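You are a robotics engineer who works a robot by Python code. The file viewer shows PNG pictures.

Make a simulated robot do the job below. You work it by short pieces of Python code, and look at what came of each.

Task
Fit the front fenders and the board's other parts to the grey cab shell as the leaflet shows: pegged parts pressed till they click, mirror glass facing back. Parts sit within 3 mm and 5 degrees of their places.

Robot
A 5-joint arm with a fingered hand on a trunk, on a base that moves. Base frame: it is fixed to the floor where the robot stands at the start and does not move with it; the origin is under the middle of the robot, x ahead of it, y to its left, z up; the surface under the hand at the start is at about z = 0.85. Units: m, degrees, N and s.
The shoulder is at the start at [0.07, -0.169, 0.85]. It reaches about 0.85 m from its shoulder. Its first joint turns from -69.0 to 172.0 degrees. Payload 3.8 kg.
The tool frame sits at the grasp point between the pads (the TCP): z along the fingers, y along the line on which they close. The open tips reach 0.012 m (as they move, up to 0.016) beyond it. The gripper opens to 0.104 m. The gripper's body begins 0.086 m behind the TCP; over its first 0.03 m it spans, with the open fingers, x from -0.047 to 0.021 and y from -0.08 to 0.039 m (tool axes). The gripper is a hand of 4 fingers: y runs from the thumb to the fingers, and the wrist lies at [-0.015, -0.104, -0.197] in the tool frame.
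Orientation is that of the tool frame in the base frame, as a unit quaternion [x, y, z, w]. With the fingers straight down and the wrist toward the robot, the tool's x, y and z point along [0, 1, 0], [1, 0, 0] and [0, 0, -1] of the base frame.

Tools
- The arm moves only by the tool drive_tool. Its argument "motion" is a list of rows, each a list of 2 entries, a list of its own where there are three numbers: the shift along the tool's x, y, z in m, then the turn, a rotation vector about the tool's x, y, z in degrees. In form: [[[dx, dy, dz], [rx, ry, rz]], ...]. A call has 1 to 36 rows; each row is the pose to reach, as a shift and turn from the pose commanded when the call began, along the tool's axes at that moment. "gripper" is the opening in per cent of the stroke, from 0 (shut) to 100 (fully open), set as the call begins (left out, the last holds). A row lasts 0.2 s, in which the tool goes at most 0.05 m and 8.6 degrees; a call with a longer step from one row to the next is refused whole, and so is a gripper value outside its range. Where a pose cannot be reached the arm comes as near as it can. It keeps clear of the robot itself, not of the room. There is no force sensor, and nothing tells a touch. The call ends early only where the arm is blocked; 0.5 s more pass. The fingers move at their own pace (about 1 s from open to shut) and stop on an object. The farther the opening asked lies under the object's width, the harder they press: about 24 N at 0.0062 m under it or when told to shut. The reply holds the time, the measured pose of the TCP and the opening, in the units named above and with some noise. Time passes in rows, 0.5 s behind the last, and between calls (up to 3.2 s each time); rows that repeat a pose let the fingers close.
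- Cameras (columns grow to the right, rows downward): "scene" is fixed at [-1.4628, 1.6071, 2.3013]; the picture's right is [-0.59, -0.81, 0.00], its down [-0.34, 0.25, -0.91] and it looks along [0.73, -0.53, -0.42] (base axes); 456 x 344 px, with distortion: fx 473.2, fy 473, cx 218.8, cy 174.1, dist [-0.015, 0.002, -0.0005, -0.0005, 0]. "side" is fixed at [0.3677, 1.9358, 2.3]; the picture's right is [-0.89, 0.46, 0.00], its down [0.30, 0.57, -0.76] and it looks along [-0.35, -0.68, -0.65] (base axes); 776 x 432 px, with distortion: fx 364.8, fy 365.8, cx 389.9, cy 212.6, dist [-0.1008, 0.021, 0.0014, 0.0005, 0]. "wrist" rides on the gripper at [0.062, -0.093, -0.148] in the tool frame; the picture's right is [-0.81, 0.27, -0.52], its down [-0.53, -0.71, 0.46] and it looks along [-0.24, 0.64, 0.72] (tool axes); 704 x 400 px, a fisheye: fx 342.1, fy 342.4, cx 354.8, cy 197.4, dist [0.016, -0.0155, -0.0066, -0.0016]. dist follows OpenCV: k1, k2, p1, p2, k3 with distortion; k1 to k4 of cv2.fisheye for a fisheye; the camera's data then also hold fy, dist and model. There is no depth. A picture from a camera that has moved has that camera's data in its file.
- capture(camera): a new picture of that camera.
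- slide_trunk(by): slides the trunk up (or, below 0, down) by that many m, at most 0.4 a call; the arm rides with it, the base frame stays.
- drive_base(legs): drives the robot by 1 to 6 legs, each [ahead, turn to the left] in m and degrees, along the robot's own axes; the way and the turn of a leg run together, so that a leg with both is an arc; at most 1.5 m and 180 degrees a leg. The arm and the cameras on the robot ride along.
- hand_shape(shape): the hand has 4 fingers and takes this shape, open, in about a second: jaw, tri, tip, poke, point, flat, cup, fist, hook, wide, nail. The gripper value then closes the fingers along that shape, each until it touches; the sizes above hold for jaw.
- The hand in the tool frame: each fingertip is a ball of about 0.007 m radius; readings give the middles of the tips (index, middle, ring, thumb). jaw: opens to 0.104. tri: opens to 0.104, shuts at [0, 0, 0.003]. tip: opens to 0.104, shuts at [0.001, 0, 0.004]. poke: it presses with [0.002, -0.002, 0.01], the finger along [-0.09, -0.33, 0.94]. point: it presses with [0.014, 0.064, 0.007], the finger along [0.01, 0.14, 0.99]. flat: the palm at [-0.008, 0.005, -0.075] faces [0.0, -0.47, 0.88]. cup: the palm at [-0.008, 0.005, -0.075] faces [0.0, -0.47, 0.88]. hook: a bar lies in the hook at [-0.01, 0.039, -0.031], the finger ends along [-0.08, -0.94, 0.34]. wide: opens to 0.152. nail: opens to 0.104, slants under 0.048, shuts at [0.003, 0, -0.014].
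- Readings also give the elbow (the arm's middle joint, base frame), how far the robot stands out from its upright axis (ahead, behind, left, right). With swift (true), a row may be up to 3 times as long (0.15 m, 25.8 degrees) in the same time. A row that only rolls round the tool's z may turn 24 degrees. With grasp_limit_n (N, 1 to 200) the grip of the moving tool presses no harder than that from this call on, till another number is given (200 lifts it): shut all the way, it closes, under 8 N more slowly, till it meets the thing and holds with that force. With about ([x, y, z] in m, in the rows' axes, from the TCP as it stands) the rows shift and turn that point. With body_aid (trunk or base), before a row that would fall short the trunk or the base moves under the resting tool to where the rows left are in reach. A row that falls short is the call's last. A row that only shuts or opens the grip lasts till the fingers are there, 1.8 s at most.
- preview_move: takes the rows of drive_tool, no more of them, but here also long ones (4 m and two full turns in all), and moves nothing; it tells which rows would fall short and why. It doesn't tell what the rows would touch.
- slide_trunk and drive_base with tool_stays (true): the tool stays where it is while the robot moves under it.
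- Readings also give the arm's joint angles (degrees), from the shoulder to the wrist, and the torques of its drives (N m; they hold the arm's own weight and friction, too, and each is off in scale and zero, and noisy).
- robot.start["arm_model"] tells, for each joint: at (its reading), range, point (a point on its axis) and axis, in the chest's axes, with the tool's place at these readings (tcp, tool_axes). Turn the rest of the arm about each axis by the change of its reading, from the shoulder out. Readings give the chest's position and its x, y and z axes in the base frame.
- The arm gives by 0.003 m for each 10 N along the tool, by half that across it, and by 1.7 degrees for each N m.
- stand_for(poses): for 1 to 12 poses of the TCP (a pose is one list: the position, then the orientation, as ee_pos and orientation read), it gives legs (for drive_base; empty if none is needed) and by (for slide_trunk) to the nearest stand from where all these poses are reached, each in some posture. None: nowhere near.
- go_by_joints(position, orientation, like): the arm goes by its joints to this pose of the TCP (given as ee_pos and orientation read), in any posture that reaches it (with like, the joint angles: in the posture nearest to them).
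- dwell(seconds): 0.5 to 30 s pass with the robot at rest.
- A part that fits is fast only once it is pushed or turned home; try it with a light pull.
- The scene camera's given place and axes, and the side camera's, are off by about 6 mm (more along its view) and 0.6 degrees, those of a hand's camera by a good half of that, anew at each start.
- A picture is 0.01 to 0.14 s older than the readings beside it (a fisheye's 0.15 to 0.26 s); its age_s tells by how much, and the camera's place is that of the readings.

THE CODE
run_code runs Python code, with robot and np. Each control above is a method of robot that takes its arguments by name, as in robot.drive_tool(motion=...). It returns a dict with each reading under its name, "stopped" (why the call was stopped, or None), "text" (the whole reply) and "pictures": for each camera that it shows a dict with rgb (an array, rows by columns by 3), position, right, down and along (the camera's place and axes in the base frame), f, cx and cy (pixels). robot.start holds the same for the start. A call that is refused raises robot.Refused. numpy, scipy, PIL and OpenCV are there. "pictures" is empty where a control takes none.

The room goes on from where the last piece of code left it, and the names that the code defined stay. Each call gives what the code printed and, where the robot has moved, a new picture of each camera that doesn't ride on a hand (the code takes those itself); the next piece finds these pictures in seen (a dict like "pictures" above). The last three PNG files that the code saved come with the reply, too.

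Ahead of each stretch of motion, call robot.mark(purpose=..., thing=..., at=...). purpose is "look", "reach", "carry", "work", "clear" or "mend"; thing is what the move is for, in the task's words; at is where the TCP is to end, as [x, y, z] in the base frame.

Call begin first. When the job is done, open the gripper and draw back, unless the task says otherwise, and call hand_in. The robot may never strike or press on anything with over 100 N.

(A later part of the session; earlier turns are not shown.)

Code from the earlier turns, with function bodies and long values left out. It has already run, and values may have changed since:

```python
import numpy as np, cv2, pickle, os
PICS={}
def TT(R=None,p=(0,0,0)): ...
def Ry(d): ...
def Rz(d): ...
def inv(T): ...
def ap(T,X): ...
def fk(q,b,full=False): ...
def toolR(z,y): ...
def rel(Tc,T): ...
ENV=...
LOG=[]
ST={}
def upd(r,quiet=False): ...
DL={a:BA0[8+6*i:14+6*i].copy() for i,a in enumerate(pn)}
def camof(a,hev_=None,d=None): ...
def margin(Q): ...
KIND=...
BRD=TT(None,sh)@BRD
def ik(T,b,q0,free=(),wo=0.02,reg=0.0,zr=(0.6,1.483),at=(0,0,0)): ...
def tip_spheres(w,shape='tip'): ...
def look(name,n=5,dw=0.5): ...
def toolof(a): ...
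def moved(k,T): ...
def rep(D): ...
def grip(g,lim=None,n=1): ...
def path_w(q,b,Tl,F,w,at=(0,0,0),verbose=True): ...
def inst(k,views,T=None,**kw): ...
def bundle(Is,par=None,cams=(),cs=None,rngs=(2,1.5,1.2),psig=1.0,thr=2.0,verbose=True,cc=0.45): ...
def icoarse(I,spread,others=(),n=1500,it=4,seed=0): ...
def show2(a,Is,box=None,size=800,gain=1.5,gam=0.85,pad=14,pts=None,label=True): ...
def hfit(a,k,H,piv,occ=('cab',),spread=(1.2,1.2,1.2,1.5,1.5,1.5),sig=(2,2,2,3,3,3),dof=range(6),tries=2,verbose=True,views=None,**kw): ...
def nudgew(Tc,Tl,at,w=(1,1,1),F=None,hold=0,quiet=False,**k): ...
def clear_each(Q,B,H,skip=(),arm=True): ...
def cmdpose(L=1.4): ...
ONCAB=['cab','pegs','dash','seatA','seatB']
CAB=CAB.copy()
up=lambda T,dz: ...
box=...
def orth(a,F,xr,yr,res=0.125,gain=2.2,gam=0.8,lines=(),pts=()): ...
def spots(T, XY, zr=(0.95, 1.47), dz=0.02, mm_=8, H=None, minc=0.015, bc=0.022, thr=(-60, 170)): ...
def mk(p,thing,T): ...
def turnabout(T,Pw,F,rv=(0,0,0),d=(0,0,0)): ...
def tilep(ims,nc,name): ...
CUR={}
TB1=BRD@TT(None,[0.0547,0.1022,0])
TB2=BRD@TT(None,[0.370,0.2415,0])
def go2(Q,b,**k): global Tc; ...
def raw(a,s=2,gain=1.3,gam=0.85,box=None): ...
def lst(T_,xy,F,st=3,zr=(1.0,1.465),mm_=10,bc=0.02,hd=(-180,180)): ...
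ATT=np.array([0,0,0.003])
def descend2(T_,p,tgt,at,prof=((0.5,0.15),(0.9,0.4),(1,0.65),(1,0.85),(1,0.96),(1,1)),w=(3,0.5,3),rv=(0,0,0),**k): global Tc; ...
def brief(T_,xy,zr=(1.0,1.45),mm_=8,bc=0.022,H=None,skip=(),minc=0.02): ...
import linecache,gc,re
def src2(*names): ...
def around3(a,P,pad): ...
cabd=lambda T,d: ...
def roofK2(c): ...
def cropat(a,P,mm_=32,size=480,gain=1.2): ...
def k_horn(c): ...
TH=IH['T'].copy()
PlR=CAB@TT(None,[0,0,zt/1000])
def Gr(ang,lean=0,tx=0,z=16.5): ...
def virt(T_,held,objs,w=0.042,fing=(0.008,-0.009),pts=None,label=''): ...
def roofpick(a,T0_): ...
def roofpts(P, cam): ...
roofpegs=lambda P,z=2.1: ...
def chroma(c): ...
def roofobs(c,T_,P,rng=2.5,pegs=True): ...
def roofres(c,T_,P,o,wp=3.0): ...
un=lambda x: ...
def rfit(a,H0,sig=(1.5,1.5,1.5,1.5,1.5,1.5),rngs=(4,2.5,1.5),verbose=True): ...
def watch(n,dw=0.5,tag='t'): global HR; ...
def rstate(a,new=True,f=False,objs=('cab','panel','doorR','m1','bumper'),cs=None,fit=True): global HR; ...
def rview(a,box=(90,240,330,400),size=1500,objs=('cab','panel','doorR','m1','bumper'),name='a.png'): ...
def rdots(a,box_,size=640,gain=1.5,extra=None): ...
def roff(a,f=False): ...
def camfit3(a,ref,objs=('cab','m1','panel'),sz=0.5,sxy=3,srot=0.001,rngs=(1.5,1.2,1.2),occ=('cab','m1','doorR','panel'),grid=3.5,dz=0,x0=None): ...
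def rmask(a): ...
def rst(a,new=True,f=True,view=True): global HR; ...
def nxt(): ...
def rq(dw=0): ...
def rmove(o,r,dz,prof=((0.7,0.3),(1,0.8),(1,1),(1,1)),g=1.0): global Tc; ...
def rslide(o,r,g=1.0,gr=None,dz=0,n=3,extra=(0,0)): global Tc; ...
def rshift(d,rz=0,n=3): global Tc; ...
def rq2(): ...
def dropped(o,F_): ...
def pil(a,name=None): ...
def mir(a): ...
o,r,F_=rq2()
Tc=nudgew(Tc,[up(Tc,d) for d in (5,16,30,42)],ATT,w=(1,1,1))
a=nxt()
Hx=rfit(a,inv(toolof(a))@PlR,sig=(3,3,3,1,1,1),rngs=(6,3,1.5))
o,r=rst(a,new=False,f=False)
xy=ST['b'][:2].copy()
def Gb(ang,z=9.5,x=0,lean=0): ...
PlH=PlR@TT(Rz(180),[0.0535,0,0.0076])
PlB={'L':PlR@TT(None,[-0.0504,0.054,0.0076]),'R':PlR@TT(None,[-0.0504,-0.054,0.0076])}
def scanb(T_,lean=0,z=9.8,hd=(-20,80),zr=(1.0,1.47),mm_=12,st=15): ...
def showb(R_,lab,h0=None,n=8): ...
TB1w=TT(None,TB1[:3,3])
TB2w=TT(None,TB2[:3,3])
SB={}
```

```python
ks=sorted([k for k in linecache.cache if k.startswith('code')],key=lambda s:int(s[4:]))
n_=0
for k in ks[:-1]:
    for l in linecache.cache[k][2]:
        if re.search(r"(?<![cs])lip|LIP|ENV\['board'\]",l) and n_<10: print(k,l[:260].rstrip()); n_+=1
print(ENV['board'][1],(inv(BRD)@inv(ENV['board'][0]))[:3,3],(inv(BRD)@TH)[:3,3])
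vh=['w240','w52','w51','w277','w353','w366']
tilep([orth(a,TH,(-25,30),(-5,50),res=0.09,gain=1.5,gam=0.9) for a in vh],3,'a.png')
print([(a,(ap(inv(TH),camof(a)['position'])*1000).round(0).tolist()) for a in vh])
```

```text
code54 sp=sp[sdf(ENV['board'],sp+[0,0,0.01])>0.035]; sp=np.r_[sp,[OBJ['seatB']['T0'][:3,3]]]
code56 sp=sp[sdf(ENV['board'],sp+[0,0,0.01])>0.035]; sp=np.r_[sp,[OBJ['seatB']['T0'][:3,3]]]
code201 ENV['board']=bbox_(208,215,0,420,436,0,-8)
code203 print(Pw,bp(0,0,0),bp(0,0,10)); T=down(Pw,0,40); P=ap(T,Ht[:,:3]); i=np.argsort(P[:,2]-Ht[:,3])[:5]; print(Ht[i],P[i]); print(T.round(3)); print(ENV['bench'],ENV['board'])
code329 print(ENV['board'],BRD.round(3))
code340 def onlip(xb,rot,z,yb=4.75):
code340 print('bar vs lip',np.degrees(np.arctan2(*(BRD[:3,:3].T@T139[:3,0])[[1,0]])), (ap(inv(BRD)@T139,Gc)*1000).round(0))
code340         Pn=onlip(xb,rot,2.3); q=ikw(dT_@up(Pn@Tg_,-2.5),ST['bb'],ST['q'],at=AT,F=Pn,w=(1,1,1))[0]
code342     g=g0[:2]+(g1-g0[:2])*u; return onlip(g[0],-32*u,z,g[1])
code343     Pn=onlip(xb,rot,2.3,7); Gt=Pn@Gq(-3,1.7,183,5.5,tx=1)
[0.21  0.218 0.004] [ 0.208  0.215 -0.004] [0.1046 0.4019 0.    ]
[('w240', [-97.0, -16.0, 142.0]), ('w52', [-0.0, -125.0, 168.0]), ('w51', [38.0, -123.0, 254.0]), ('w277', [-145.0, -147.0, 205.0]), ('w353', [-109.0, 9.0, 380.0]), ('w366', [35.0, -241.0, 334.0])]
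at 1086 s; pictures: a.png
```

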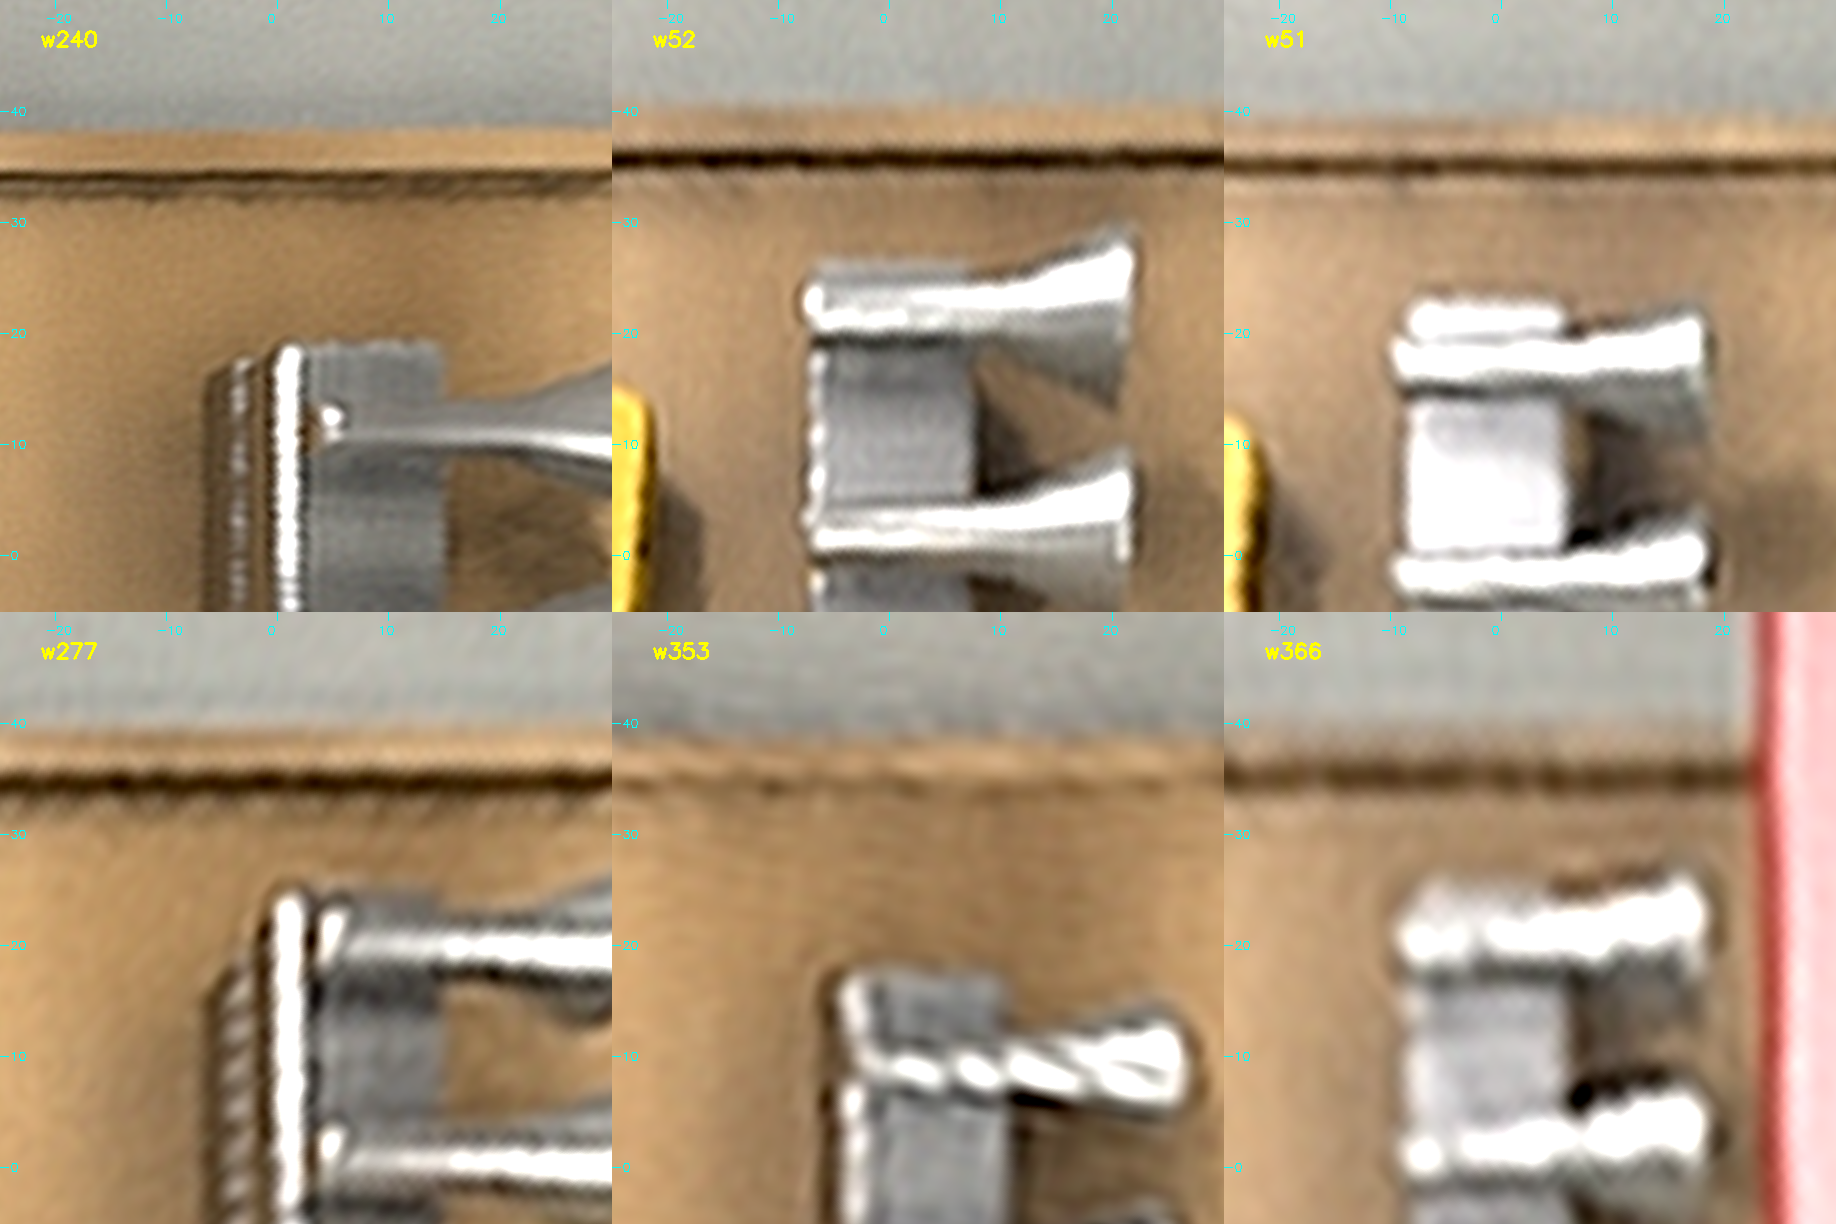

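```python
GH=Gb(0,8.3); Tp=TH@GH
Rp=lst(Tp,xy,CAB,st=1,zr=(1.14,1.20),hd=(40,65)); j=np.argmin(abs(Rp[:,8]-1.18)); qp=Rp[j,:5].copy(); bp=Rp[j,5:9].copy()
q0=ST['q'].copy(); b0=ST['b'].copy(); H3=tip_spheres(0.055,'tri')
B=np.array([[*b0[:2],h,b0[3]] for h in np.linspace(b0[2],bp[2],21)]); ce=clear_each(np.tile(q0,(21,1)),B,H3)[0]
qpre=path_w(qp,bp,[up(Tp,d) for d in (15,30)],TH,(1,1,1),at=ATT)[-1]
Q=np.linspace(q0,qpre,15); ce2=clear_each(Q,np.tile(B[-1],(15,1)),H3)[0]; print(ce.min(),ce2.min())
def fitpick(a,k,T0_,G_,dof=(0,1,5),sig=(3,3,3,3,3,3),at=np.array([0,0,0.0037]),idx=(0,1,3)):
    DL[a]=np.zeros(6); I=inst(k,[a],T0_,dof=dof,sig=sig,sp=0.0007); icoarse(I,(1.5,1.5,0,0,0,1 if 5 in dof else 0),n=200); bundle([I],verbose=False,rngs=(2.5,2,1.5,1.2)); T_=I['T']
    Hd=inv(T_)@toolof(a); p=ap(Hd,at)*1000; r=rep(Hd@inv(G_))[1]; ft=np.array(PICS[a]['r']['fingertips'])[list(idx)]
    print(a,'score %.0f'%I['score'],'moved',*rep(inv(T0_)@T_),'| tcp',p.round(1),'deg',r,'tips',(ap(Hd,ft)*1000).round(1).tolist()); return I,p,r
AT3=np.array([0,0,0.0037])
if ce.min()>0.015 and ce2.min()>0.04:
    mk('reach','horn',Tp)
    r_=upd(robot.drive_base(legs=[[0,round(float(bp[2]-ST['b'][2]),2)]]))
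    Tc=cmdpose(); ST['bb']=ST['b'].copy()
    qp,bp,e1,e2=ik(Tp,np.r_[ST['b'][:3],1.18],qp,free=[3]); print(qp.round(1),bp.round(3),e1,e2); bp[3]=np.clip(bp[3],1.12,1.23)
    qpre=path_w(qp,bp,[up(Tp,d) for d in (15,30)],TH,(1,1,1),at=ATT)[-1]
    qa=ik(Tc,ST['bb'],ST['q'],at=ATT)[0]
    go2(np.linspace(qa,qpre,15),ST['bb'],gripper=41)
    r_=upd(robot.slide_trunk(by=round(float(bp[3]-ST['b'][3]),4)))
    Tc=cmdpose(); ST['bb']=ST['b'].copy()
    a=nxt(); look(a); IH,p,r=fitpick(a,'horn',TH,GH)
    tilep([show2(a,[IH],size=900,pad=40,gain=1.3)],1,'a.png')
```

```text
[-47. 119. 110.  11.  81.] [56.13  1.2 ] m [19.] cons [-0.51 -0.76 -0.4 ] sing [0.055]
    [-45. 122. 111.  12.  84.] [54.44  1.18] m [21.] cons [-0.48 -0.77 -0.42] sing [0.056]
    [-43. 125. 112.  13.  86.] [52.98  1.16] m [22.] cons [-0.45 -0.78 -0.44] sing [0.057]
    [-40. 128. 112.  15.  88.] [51.71  1.14] m [19.] cons [-0.4  -0.79 -0.47] sing [0.058]
end q [-42.1 121.9 105.3  27.3  85.6] mm 0.02 deg [2.95 6.86 3.89]
0.03468096374639867 0.05450940138107181
t 1088.1 stop None tcp [0.8821, 0.2111, 1.1567] q [-47.  118.5  45.9  89.5  51.4] b [ 0.1799  0.1731 53.8635  1.32  ] w 0.0542 tq [11.12 10.43 -1.38  0.57  0.02]
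[-43.9 123.7 111.6  12.4  84.6] [ 0.18   0.173 53.864  1.172] 1.570092458683775e-13 1.2221060452645769e-14
end q [-41.1 123.1 105.9  27.3  86.6] mm 0.02 deg [2.77 6.52 3.75]
rows 9 t 1090.2 None q [-41.7 122.2  97.7  35.9  81.6] w 0.0422 tq [11.39  8.8   0.61  0.39  0.03] err [-31.74 -19.29 -10.49] ["out of reach, approached as far as the arm can: row 8 (row 8: the arm can't take that pose from this posture; short by 0.023 m and 2.0 degrees)"]
t 1092.4 stop None tcp [0.7193, 0.3486, 0.9063] q [-41.8 122.2  97.8  35.7  81.5] b [ 0.1789  0.1752 53.8222  1.1706] w 0.0422 tq [10.64  9.18  0.37  0.37 -0.03]
w418 score 213 moved [0.65 1.06 0.  ] [0.   0.   0.04] | tcp [ 33.2 -20.4  45.2] deg [3.3  4.53 7.27] tips [[20.0, 7.5, 47.4], [39.0, 9.7, 46.2], [36.2, -49.2, 44.2]]
at 1093 s; pictures: scene, side, a.png
```

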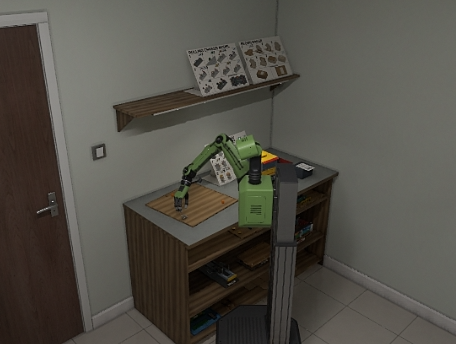

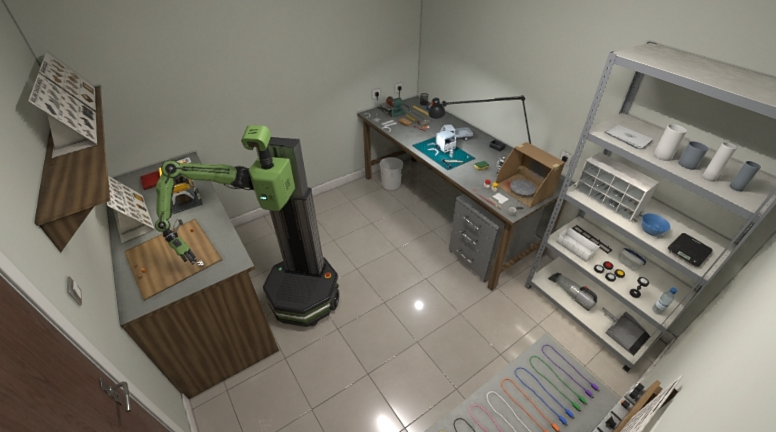

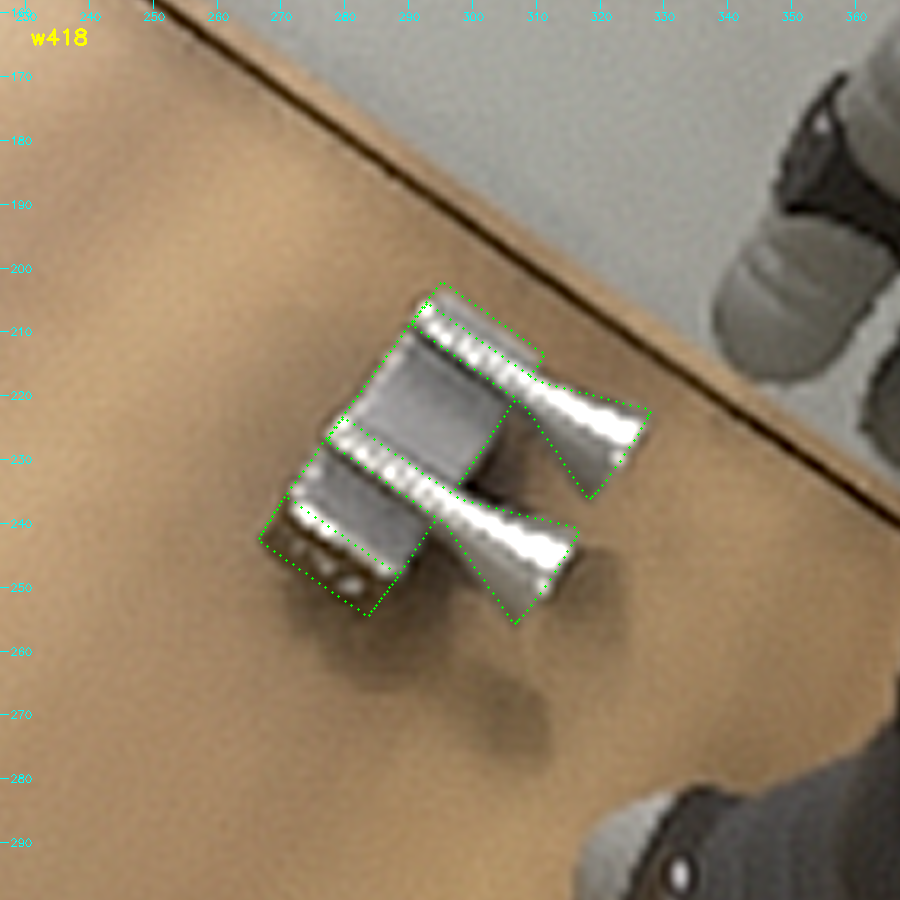

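```python
src2('cmdpose','go')
b_=ST['bb']; q0=ik(Tc,b_,ST['q'],at=AT3)[0]; print(q0.round(1),ST['q'],rep(inv(fk(q0,b_))@Tc))
def prev(Tl,w=(1,1,1),F=CAB,at=AT3):
    Q=path_w(q0,b_,Tl,F,w,at=at,verbose=False); Ts=[fk(q,b_) for q in Q]; rows=[rel(Ts[0],T) for T in Ts[1:]]
    r_=robot.preview_move(motion=rows); print(Q[-1].round(1),r_['text'][:700])
Tk=Tc.copy(); Pp=ap(Tk,AT3); d=np.array([0,0,8.3])-p
prev([turnabout(Tk,Pp,IH['T'],rv=-r*u,d=d*[u,u,v]) for u,v in ((0.3,0.1),(0.6,0.25),(0.9,0.45),(1,0.65),(1,0.85),(1,1))],F=IH['T'])
```

```text
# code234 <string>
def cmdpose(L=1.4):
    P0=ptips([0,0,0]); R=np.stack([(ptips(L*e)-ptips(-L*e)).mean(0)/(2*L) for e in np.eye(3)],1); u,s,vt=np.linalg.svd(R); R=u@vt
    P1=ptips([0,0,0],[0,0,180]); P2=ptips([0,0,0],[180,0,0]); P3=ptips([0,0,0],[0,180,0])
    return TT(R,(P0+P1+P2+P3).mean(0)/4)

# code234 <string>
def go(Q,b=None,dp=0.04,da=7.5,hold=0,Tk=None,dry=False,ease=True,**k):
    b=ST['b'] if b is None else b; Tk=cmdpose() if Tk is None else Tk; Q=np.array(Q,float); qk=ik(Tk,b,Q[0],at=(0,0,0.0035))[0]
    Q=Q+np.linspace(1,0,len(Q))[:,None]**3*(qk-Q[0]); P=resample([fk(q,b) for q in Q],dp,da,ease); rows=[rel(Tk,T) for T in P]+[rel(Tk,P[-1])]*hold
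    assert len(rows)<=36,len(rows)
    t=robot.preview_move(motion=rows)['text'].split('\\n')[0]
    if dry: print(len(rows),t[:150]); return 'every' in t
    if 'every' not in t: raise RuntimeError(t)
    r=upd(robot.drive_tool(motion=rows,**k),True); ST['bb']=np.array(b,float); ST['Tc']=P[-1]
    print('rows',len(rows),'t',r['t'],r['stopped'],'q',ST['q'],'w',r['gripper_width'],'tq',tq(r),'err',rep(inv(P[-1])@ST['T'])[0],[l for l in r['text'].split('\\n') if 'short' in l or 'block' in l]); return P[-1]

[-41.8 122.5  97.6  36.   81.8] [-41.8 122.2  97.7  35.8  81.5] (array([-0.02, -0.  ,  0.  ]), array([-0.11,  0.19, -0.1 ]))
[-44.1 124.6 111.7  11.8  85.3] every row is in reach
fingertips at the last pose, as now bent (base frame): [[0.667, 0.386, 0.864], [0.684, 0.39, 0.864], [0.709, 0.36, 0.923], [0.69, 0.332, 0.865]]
at 1093 s; pictures: scene, side
```

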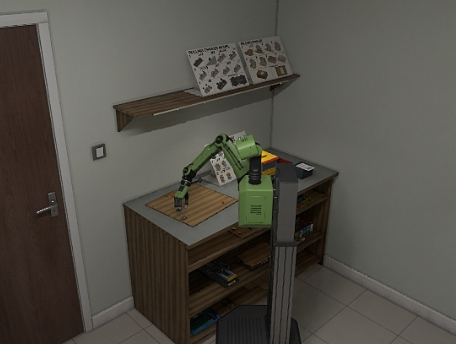

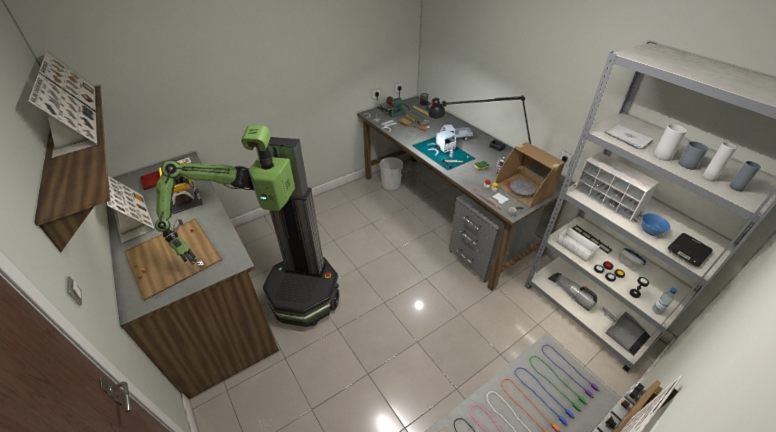

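```python
descend2(IH['T'],p,(0,0,19),AT3,prof=((0.25,0.1),(0.5,0.25),(0.75,0.45),(0.93,0.65),(1,0.85),(1,1)),w=(2,2,1),rv=-r)
a=nxt(); look(a); IH,p,r=fitpick(a,'horn',IH['T'],GH)
if abs(p[2]-19)<3 and np.abs(p[:2]).max()<3.5 and IH['score']>100:
    descend2(IH['T'],p,(0,0,8.6),AT3,prof=((0.7,0.3),(1,0.65),(1,0.9),(1,1)),w=(2,2,1),rv=-r)
    a=nxt(); look(a); base_=LOG[-2:]; IH,p,r=fitpick(a,'horn',IH['T'],GH)
tilep([show2(a,[IH],size=900,pad=40,gain=1.3)],1,'a.png')
```

```text
end q [-43.  124.2 109.3  18.3  84.1] mm 0.02 deg [0.75 1.25 2.8 ]
nudge t 1095.3 None w 0.0422 tq [10.58  7.71  0.64  0.44  0.02] []
w419 score 132 moved [2.25 0.35 0.  ] [0.   0.   0.09] | tcp [-1.3 -1.4 20.1] deg [0.75 1.72 3.02] tips [[-12.4, 27.4, 20.5], [6.7, 28.2, 20.2], [-0.4, -30.3, 20.6]]
end q [-44.1 124.8 112.6   9.2  86.6] mm 0.02 deg [-0.75 -0.79 -2.01]
nudge t 1097.0 None w 0.0417 tq [9.56 7.18 1.82 0.1  0.02] []
w420 score 178 moved [-1.12 -1.25  0.  ] [0.   0.   0.22] | tcp [1.4 0.7 9.2] deg [-0.51 -0.63 -2.67] tips [[-7.2, 28.2, 8.4], [11.4, 28.5, 9.0], [-0.5, -28.1, 10.3]]
at 1097 s; pictures: scene, side, a.png
```

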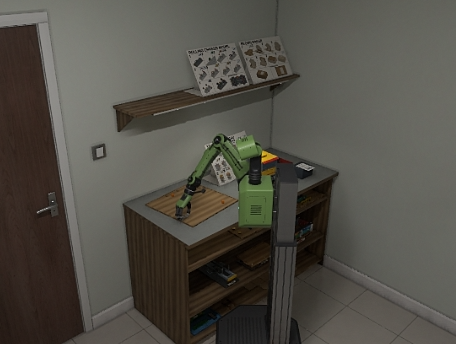

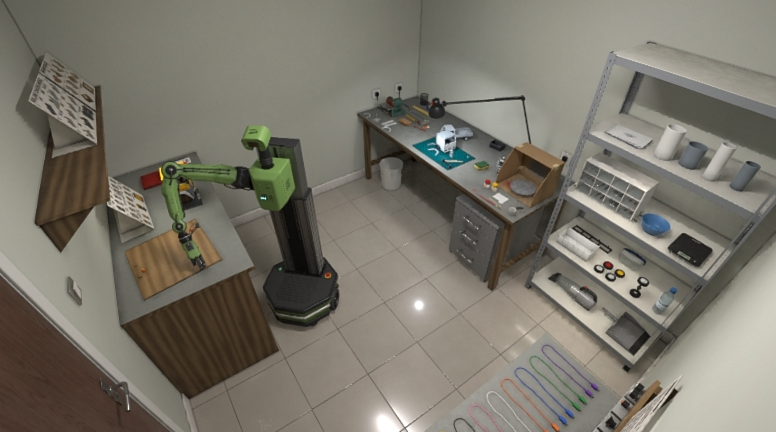

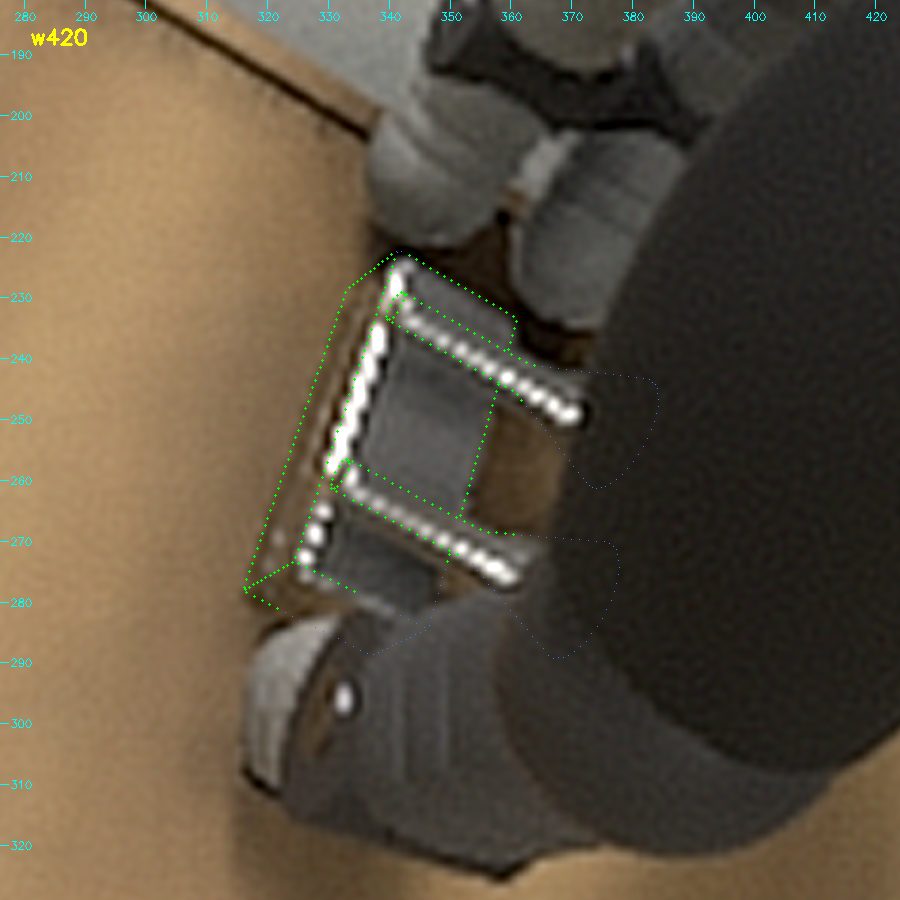

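```python
for n in ['descend2','fitpick','grip','hfit','look','nudgew','up','force','go2','lst','plan3','Gb','nxt']:
    try:
        print(src2(n))
    except Exception as e: print(n,e)
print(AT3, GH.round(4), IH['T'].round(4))
```

```text
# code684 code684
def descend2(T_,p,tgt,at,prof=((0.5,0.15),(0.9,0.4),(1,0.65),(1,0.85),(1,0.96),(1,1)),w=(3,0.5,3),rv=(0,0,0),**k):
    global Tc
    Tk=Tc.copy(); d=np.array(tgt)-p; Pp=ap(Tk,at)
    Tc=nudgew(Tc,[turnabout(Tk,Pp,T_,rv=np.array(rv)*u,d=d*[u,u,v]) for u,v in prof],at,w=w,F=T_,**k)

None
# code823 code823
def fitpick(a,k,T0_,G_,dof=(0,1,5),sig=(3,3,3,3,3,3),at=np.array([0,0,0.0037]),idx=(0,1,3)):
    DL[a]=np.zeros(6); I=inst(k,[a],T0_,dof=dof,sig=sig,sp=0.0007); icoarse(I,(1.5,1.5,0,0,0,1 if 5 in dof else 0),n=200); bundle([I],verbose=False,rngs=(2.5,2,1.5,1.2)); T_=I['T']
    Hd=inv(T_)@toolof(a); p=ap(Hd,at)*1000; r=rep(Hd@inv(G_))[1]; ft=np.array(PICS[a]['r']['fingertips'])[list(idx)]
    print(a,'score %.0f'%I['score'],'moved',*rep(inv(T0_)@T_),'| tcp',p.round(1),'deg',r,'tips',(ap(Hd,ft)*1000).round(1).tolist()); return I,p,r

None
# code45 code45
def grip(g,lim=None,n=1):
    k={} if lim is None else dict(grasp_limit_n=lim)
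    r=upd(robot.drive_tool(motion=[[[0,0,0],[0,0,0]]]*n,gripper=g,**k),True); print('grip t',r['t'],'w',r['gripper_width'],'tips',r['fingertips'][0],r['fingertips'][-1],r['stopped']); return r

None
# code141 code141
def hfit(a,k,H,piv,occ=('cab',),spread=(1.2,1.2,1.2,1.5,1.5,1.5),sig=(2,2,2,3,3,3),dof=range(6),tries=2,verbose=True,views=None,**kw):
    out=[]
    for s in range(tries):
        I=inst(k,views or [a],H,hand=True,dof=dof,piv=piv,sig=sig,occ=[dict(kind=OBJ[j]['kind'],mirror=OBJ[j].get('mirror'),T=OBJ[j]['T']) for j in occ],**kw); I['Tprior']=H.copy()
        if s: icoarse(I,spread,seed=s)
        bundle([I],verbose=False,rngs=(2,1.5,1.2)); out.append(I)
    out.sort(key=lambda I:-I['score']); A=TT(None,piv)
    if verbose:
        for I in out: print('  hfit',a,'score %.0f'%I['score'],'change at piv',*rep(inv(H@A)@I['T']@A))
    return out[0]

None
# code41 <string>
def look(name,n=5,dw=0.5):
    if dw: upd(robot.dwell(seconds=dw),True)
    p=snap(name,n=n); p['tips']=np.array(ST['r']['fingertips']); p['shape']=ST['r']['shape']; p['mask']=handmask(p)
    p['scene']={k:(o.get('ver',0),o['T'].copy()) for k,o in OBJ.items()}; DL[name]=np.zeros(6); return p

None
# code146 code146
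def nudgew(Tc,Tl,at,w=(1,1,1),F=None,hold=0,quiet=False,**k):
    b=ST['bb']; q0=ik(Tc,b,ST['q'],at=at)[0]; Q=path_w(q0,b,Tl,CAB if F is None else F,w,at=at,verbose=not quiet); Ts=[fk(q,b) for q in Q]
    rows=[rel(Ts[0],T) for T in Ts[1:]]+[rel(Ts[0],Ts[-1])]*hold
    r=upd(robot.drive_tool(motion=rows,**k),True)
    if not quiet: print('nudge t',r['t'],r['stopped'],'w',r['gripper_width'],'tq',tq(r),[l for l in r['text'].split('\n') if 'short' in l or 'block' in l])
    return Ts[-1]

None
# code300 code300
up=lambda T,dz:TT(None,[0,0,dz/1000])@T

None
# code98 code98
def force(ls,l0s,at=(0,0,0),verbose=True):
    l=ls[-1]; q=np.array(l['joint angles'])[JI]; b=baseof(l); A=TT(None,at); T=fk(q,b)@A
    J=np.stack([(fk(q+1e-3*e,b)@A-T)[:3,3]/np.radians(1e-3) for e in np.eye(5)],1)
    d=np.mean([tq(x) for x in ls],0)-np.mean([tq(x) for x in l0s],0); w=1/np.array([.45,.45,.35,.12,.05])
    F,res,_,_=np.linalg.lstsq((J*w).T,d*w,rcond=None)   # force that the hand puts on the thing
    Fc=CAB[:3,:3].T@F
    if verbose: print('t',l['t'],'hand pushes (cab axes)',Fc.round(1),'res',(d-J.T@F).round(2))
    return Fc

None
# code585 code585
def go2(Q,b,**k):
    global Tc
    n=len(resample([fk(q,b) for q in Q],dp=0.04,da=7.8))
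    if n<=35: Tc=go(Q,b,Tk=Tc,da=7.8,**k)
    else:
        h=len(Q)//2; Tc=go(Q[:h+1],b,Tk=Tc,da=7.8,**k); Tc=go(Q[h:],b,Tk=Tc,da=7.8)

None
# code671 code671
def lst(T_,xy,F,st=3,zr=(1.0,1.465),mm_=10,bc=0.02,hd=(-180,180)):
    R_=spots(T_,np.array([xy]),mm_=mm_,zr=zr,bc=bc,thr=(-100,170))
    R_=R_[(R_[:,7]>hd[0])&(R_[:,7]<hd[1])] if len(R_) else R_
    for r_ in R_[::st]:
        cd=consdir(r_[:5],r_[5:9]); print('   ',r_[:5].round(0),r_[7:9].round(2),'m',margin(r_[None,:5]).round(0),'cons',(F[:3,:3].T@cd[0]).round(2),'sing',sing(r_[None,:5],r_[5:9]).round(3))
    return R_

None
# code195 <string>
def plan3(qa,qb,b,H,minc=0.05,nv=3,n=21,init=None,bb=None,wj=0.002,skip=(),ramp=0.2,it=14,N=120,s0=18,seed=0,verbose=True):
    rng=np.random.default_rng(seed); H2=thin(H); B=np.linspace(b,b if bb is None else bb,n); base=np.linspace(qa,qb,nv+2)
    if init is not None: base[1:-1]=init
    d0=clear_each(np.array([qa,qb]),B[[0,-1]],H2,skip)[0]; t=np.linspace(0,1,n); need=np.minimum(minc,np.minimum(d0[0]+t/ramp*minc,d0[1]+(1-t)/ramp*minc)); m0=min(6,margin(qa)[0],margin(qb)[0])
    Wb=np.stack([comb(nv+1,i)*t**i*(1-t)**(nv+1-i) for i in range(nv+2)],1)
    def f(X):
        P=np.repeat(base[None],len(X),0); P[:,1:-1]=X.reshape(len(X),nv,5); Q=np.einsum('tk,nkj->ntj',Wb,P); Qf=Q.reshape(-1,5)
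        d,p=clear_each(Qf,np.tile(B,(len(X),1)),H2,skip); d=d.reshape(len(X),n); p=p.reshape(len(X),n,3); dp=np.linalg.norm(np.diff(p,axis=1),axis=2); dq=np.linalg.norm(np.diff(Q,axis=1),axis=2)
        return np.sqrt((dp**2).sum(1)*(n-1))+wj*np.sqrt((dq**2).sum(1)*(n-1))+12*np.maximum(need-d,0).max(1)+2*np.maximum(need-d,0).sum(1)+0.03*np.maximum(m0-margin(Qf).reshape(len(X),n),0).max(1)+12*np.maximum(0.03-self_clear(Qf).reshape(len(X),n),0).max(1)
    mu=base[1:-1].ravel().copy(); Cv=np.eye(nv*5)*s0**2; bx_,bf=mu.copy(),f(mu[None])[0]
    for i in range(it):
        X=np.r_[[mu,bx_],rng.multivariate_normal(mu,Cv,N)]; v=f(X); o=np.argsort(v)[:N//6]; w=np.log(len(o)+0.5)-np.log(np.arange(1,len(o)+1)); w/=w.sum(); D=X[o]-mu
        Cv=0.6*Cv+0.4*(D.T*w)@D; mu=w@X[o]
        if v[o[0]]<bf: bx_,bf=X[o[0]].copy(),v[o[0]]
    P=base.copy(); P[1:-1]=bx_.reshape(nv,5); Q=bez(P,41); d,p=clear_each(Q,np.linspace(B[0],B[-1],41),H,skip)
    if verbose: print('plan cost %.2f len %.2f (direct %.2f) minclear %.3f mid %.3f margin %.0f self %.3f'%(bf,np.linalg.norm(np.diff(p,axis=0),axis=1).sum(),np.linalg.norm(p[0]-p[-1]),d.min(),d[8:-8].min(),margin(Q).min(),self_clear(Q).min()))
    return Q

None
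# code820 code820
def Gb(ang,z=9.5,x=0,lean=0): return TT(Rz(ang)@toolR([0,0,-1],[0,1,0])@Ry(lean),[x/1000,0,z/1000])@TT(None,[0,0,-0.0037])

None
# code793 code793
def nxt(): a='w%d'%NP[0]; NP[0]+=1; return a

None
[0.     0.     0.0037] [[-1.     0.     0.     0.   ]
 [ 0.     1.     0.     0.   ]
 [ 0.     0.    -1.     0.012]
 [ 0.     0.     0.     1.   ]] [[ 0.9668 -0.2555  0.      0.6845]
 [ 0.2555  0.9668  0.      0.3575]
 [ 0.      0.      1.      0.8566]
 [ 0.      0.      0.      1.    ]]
at 1097 s; pictures: none, as the robot has not moved
```

```python
descend2(IH['T'],p,(0.2,0.3,7.8),AT3,prof=((0.6,0.5),(1,1),(1,1)),rv=(0,0,1.5))
base0=base_
r_=grip(22,lim=14,n=2)
a=nxt(); look(a,5,0.5)
Hh0=inv(toolof(a))@IH['T']
I=hfit(a,'horn',Hh0,np.array([0,0,0.006]),occ=())
Hh=I['T']; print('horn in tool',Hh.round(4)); print('tips in horn',(ap(inv(Hh),np.array(PICS[a]['r']['fingertips']))*1000).round(1))
print(src2('mview2')); print(src2('show2')); print(src2('cropat'))
```

```text
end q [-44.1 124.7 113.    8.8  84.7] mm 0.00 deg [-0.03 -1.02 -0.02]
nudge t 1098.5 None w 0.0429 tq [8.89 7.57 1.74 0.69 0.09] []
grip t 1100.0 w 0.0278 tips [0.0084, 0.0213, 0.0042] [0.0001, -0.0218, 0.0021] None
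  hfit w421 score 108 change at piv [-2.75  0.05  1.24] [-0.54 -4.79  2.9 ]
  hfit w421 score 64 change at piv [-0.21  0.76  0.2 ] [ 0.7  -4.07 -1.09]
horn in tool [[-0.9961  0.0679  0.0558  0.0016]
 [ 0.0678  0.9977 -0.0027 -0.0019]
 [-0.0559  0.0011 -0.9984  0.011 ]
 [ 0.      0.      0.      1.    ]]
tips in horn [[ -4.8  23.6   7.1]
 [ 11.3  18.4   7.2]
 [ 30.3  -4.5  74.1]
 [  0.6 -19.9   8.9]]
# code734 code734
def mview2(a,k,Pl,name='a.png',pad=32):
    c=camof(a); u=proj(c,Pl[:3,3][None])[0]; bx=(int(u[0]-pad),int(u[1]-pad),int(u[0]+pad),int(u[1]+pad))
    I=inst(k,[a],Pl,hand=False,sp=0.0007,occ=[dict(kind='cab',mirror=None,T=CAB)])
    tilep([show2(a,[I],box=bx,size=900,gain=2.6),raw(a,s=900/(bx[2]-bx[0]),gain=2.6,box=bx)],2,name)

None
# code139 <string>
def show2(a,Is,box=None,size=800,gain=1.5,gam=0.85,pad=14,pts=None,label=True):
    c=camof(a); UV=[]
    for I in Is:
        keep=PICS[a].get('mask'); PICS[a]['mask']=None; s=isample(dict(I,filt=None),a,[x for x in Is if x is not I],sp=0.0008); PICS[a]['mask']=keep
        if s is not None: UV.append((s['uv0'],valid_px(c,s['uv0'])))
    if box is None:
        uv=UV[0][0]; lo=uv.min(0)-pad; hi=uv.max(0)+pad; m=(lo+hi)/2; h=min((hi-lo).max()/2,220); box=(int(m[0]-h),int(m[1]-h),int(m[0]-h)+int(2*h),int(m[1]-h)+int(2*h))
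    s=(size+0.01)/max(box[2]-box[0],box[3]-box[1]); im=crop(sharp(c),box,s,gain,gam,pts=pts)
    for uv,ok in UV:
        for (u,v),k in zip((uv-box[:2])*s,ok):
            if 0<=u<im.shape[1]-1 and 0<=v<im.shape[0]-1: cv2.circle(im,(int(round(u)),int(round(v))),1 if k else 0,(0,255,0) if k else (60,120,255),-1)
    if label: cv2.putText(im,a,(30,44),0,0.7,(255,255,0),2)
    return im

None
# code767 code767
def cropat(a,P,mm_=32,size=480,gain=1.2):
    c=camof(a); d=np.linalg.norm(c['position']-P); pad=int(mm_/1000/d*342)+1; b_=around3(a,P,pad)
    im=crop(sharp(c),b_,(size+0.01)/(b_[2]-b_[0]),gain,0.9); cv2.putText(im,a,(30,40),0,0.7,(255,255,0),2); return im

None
at 1101 s; pictures: scene, side
```

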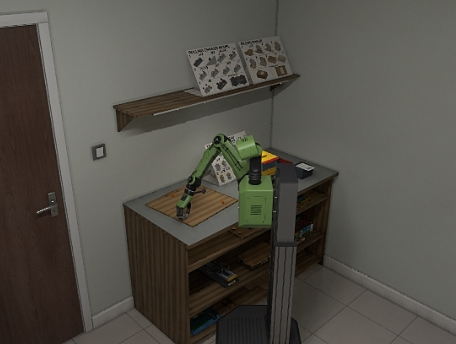

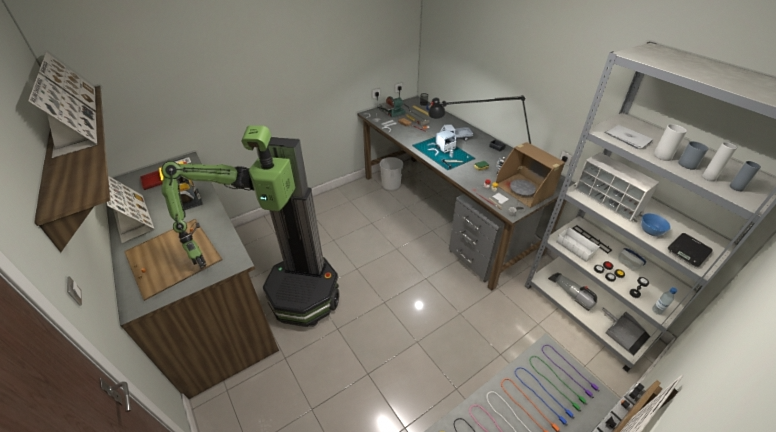

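```python
P_=IH['T'][:3,3]+[0,0,0.008]; b_=around3(a,P_,60)
Iw=inst('horn',[a],IH['T'],sp=0.0007)
tilep([show2(a,[I],box=b_,size=640,gain=1.4),raw(a,s=640/(b_[2]-b_[0]),gain=1.4,box=b_),raw('w420',s=640/(b_[2]-b_[0]),gain=1.4,box=b_)],3,'a.png')
print(PICS[a]['r']['fingertips'],PICS['w420']['r']['fingertips'])
print((ap(inv(IH['T'])@toolof(a),np.array(PICS[a]['r']['fingertips']))*1000).round(1))
```

```text
[[0.0084, 0.0213, 0.0042], [-0.008, 0.0172, 0.0032], [-0.0248, -0.0046, -0.0647], [0.0001, -0.0218, 0.0021]] [[0.0099, 0.0271, 0.0042], [-0.0086, 0.0282, 0.0038], [-0.0245, -0.0067, -0.0551], [0.0006, -0.0289, 0.0029]]
[[ -8.8  23.4   7.7]
 [  7.4  19.    9.2]
 [ 22.   -2.4  77.7]
 [ -1.4 -19.8  10.4]]
at 1101 s; pictures: a.png
```

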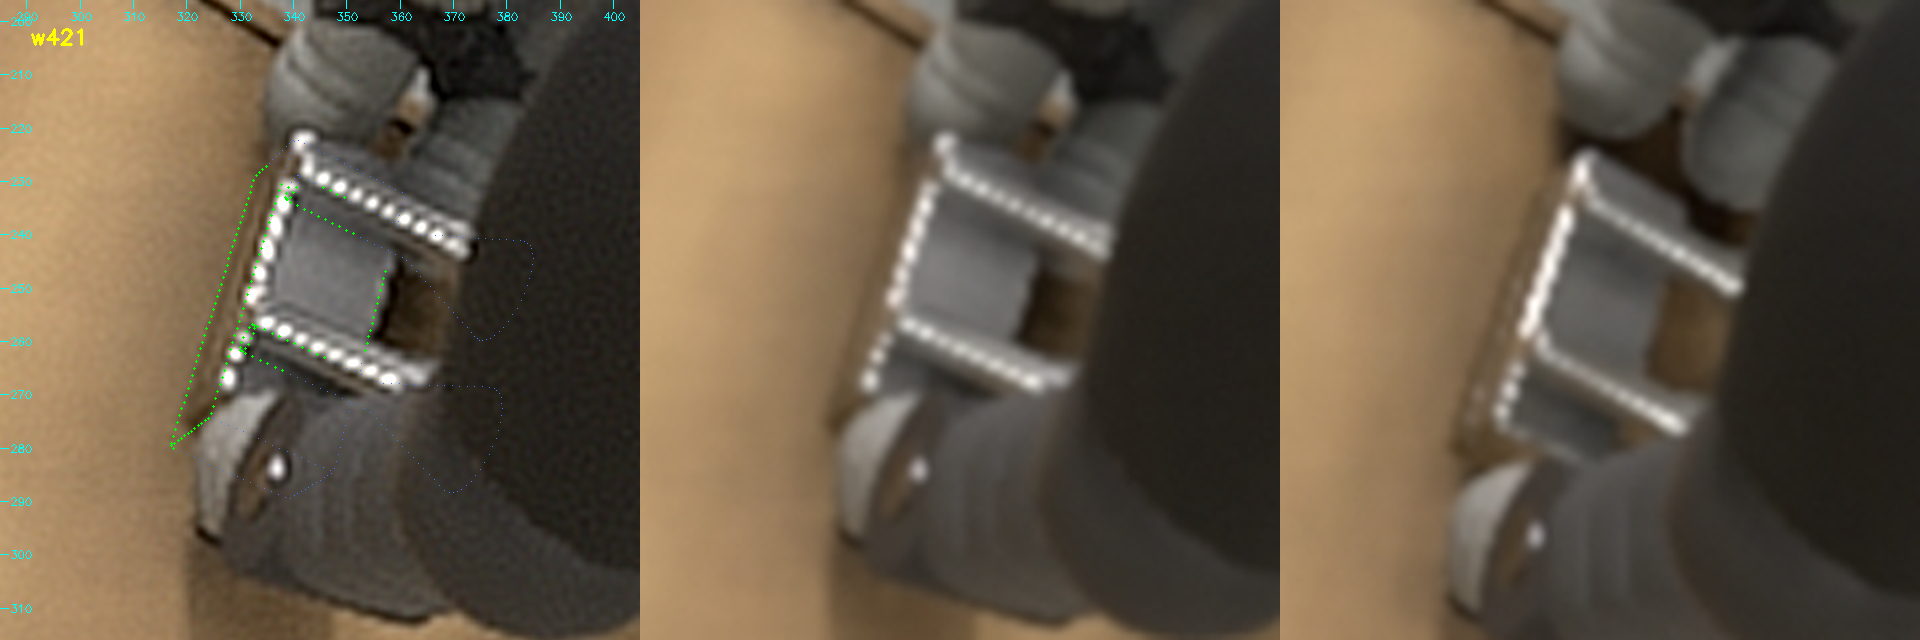

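```python
res=[]
for dx,dy,rz in [(-4,2,0),(-3,2,3),(-4,1,-3),(-5,3,3),(-3,3,0)]:
    T_=IH['T']@TT(Rz(rz),[dx/1000,dy/1000,0])
    I2,p2,r2=fitpick(a,'horn',T_,GH); res.append(I2); print('   vs before',*rep(inv(IH['T'])@I2['T']))
res.sort(key=lambda I:-I['score'])
b_=around3(a,P_,45); b0=around3('w420',P_,45)
tilep([show2(a,[res[0]],box=b_,size=900,gain=1.4),show2('w420',[IH],box=b0,size=900,gain=1.4)],2,'a.png')
print(KIND['horn'] if not callable(KIND['horn']) else 'fn')
```

```text
w421 score 85 moved [2.28 0.54 0.  ] [0.   0.   3.42] | tcp [ 0.8 -0.6  8.6] deg [-0.56 -1.59 -4.43] tips [[-5.9, 21.2, 7.7], [10.1, 15.9, 9.2], [-1.0, -22.3, 10.4]]
   vs before [-1.72  2.54  0.  ] [0.   0.   3.42]
w421 score 89 moved [1.28 0.47 0.  ] [0.   0.   0.71] | tcp [ 0.9 -0.6  8.6] deg [-0.56 -1.59 -4.72] tips [[-5.7, 21.3, 7.7], [10.2, 15.9, 9.2], [-1.1, -22.3, 10.4]]
   vs before [-1.75  2.54  0.  ] [0.   0.   3.71]
w421 score 84 moved [2.28 1.61 0.  ] [0.   0.   5.73] | tcp [ 0.8 -0.6  8.6] deg [-0.55 -1.59 -3.74] tips [[-6.2, 21.2, 7.7], [9.9, 16.1, 9.2], [-0.8, -22.3, 10.4]]
   vs before [-1.64  2.48  0.  ] [0.   0.   2.73]
w421 score 88 moved [ 3.22 -0.63  0.  ] [0.   0.   0.74] | tcp [ 0.9 -0.6  8.6] deg [-0.56 -1.59 -4.75] tips [[-5.7, 21.3, 7.7], [10.3, 15.8, 9.2], [-1.1, -22.3, 10.4]]
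   vs before [-1.75  2.54  0.  ] [0.   0.   3.74]
w421 score 86 moved [ 1.29 -0.46  0.  ] [0.   0.   3.43] | tcp [ 0.8 -0.6  8.6] deg [-0.56 -1.59 -4.44] tips [[-5.9, 21.2, 7.7], [10.1, 15.9, 9.2], [-1.0, -22.3, 10.4]]
   vs before [-1.71  2.54  0.  ] [0.   0.   3.43]
(<function k_horn at 0x7f72979d4180>, {'bw': np.float64(6.857992365701327), 'bl': np.float64(16.87490030008128), 'bh': np.float64(10.094588998581543), 'ty': np.float64(9.006217899904724), 'tz': np.float64(13.231564706458403), 'r0': np.float64(1.4444854291880955), 'r1': np.float64(5.846442148950609), 'x0': np.float64(-6.563032577679693), 'x1': np.float64(7.720783424208891), 'x2': np.float64(19.08467416458527)})
at 1101 s; pictures: a.png
```

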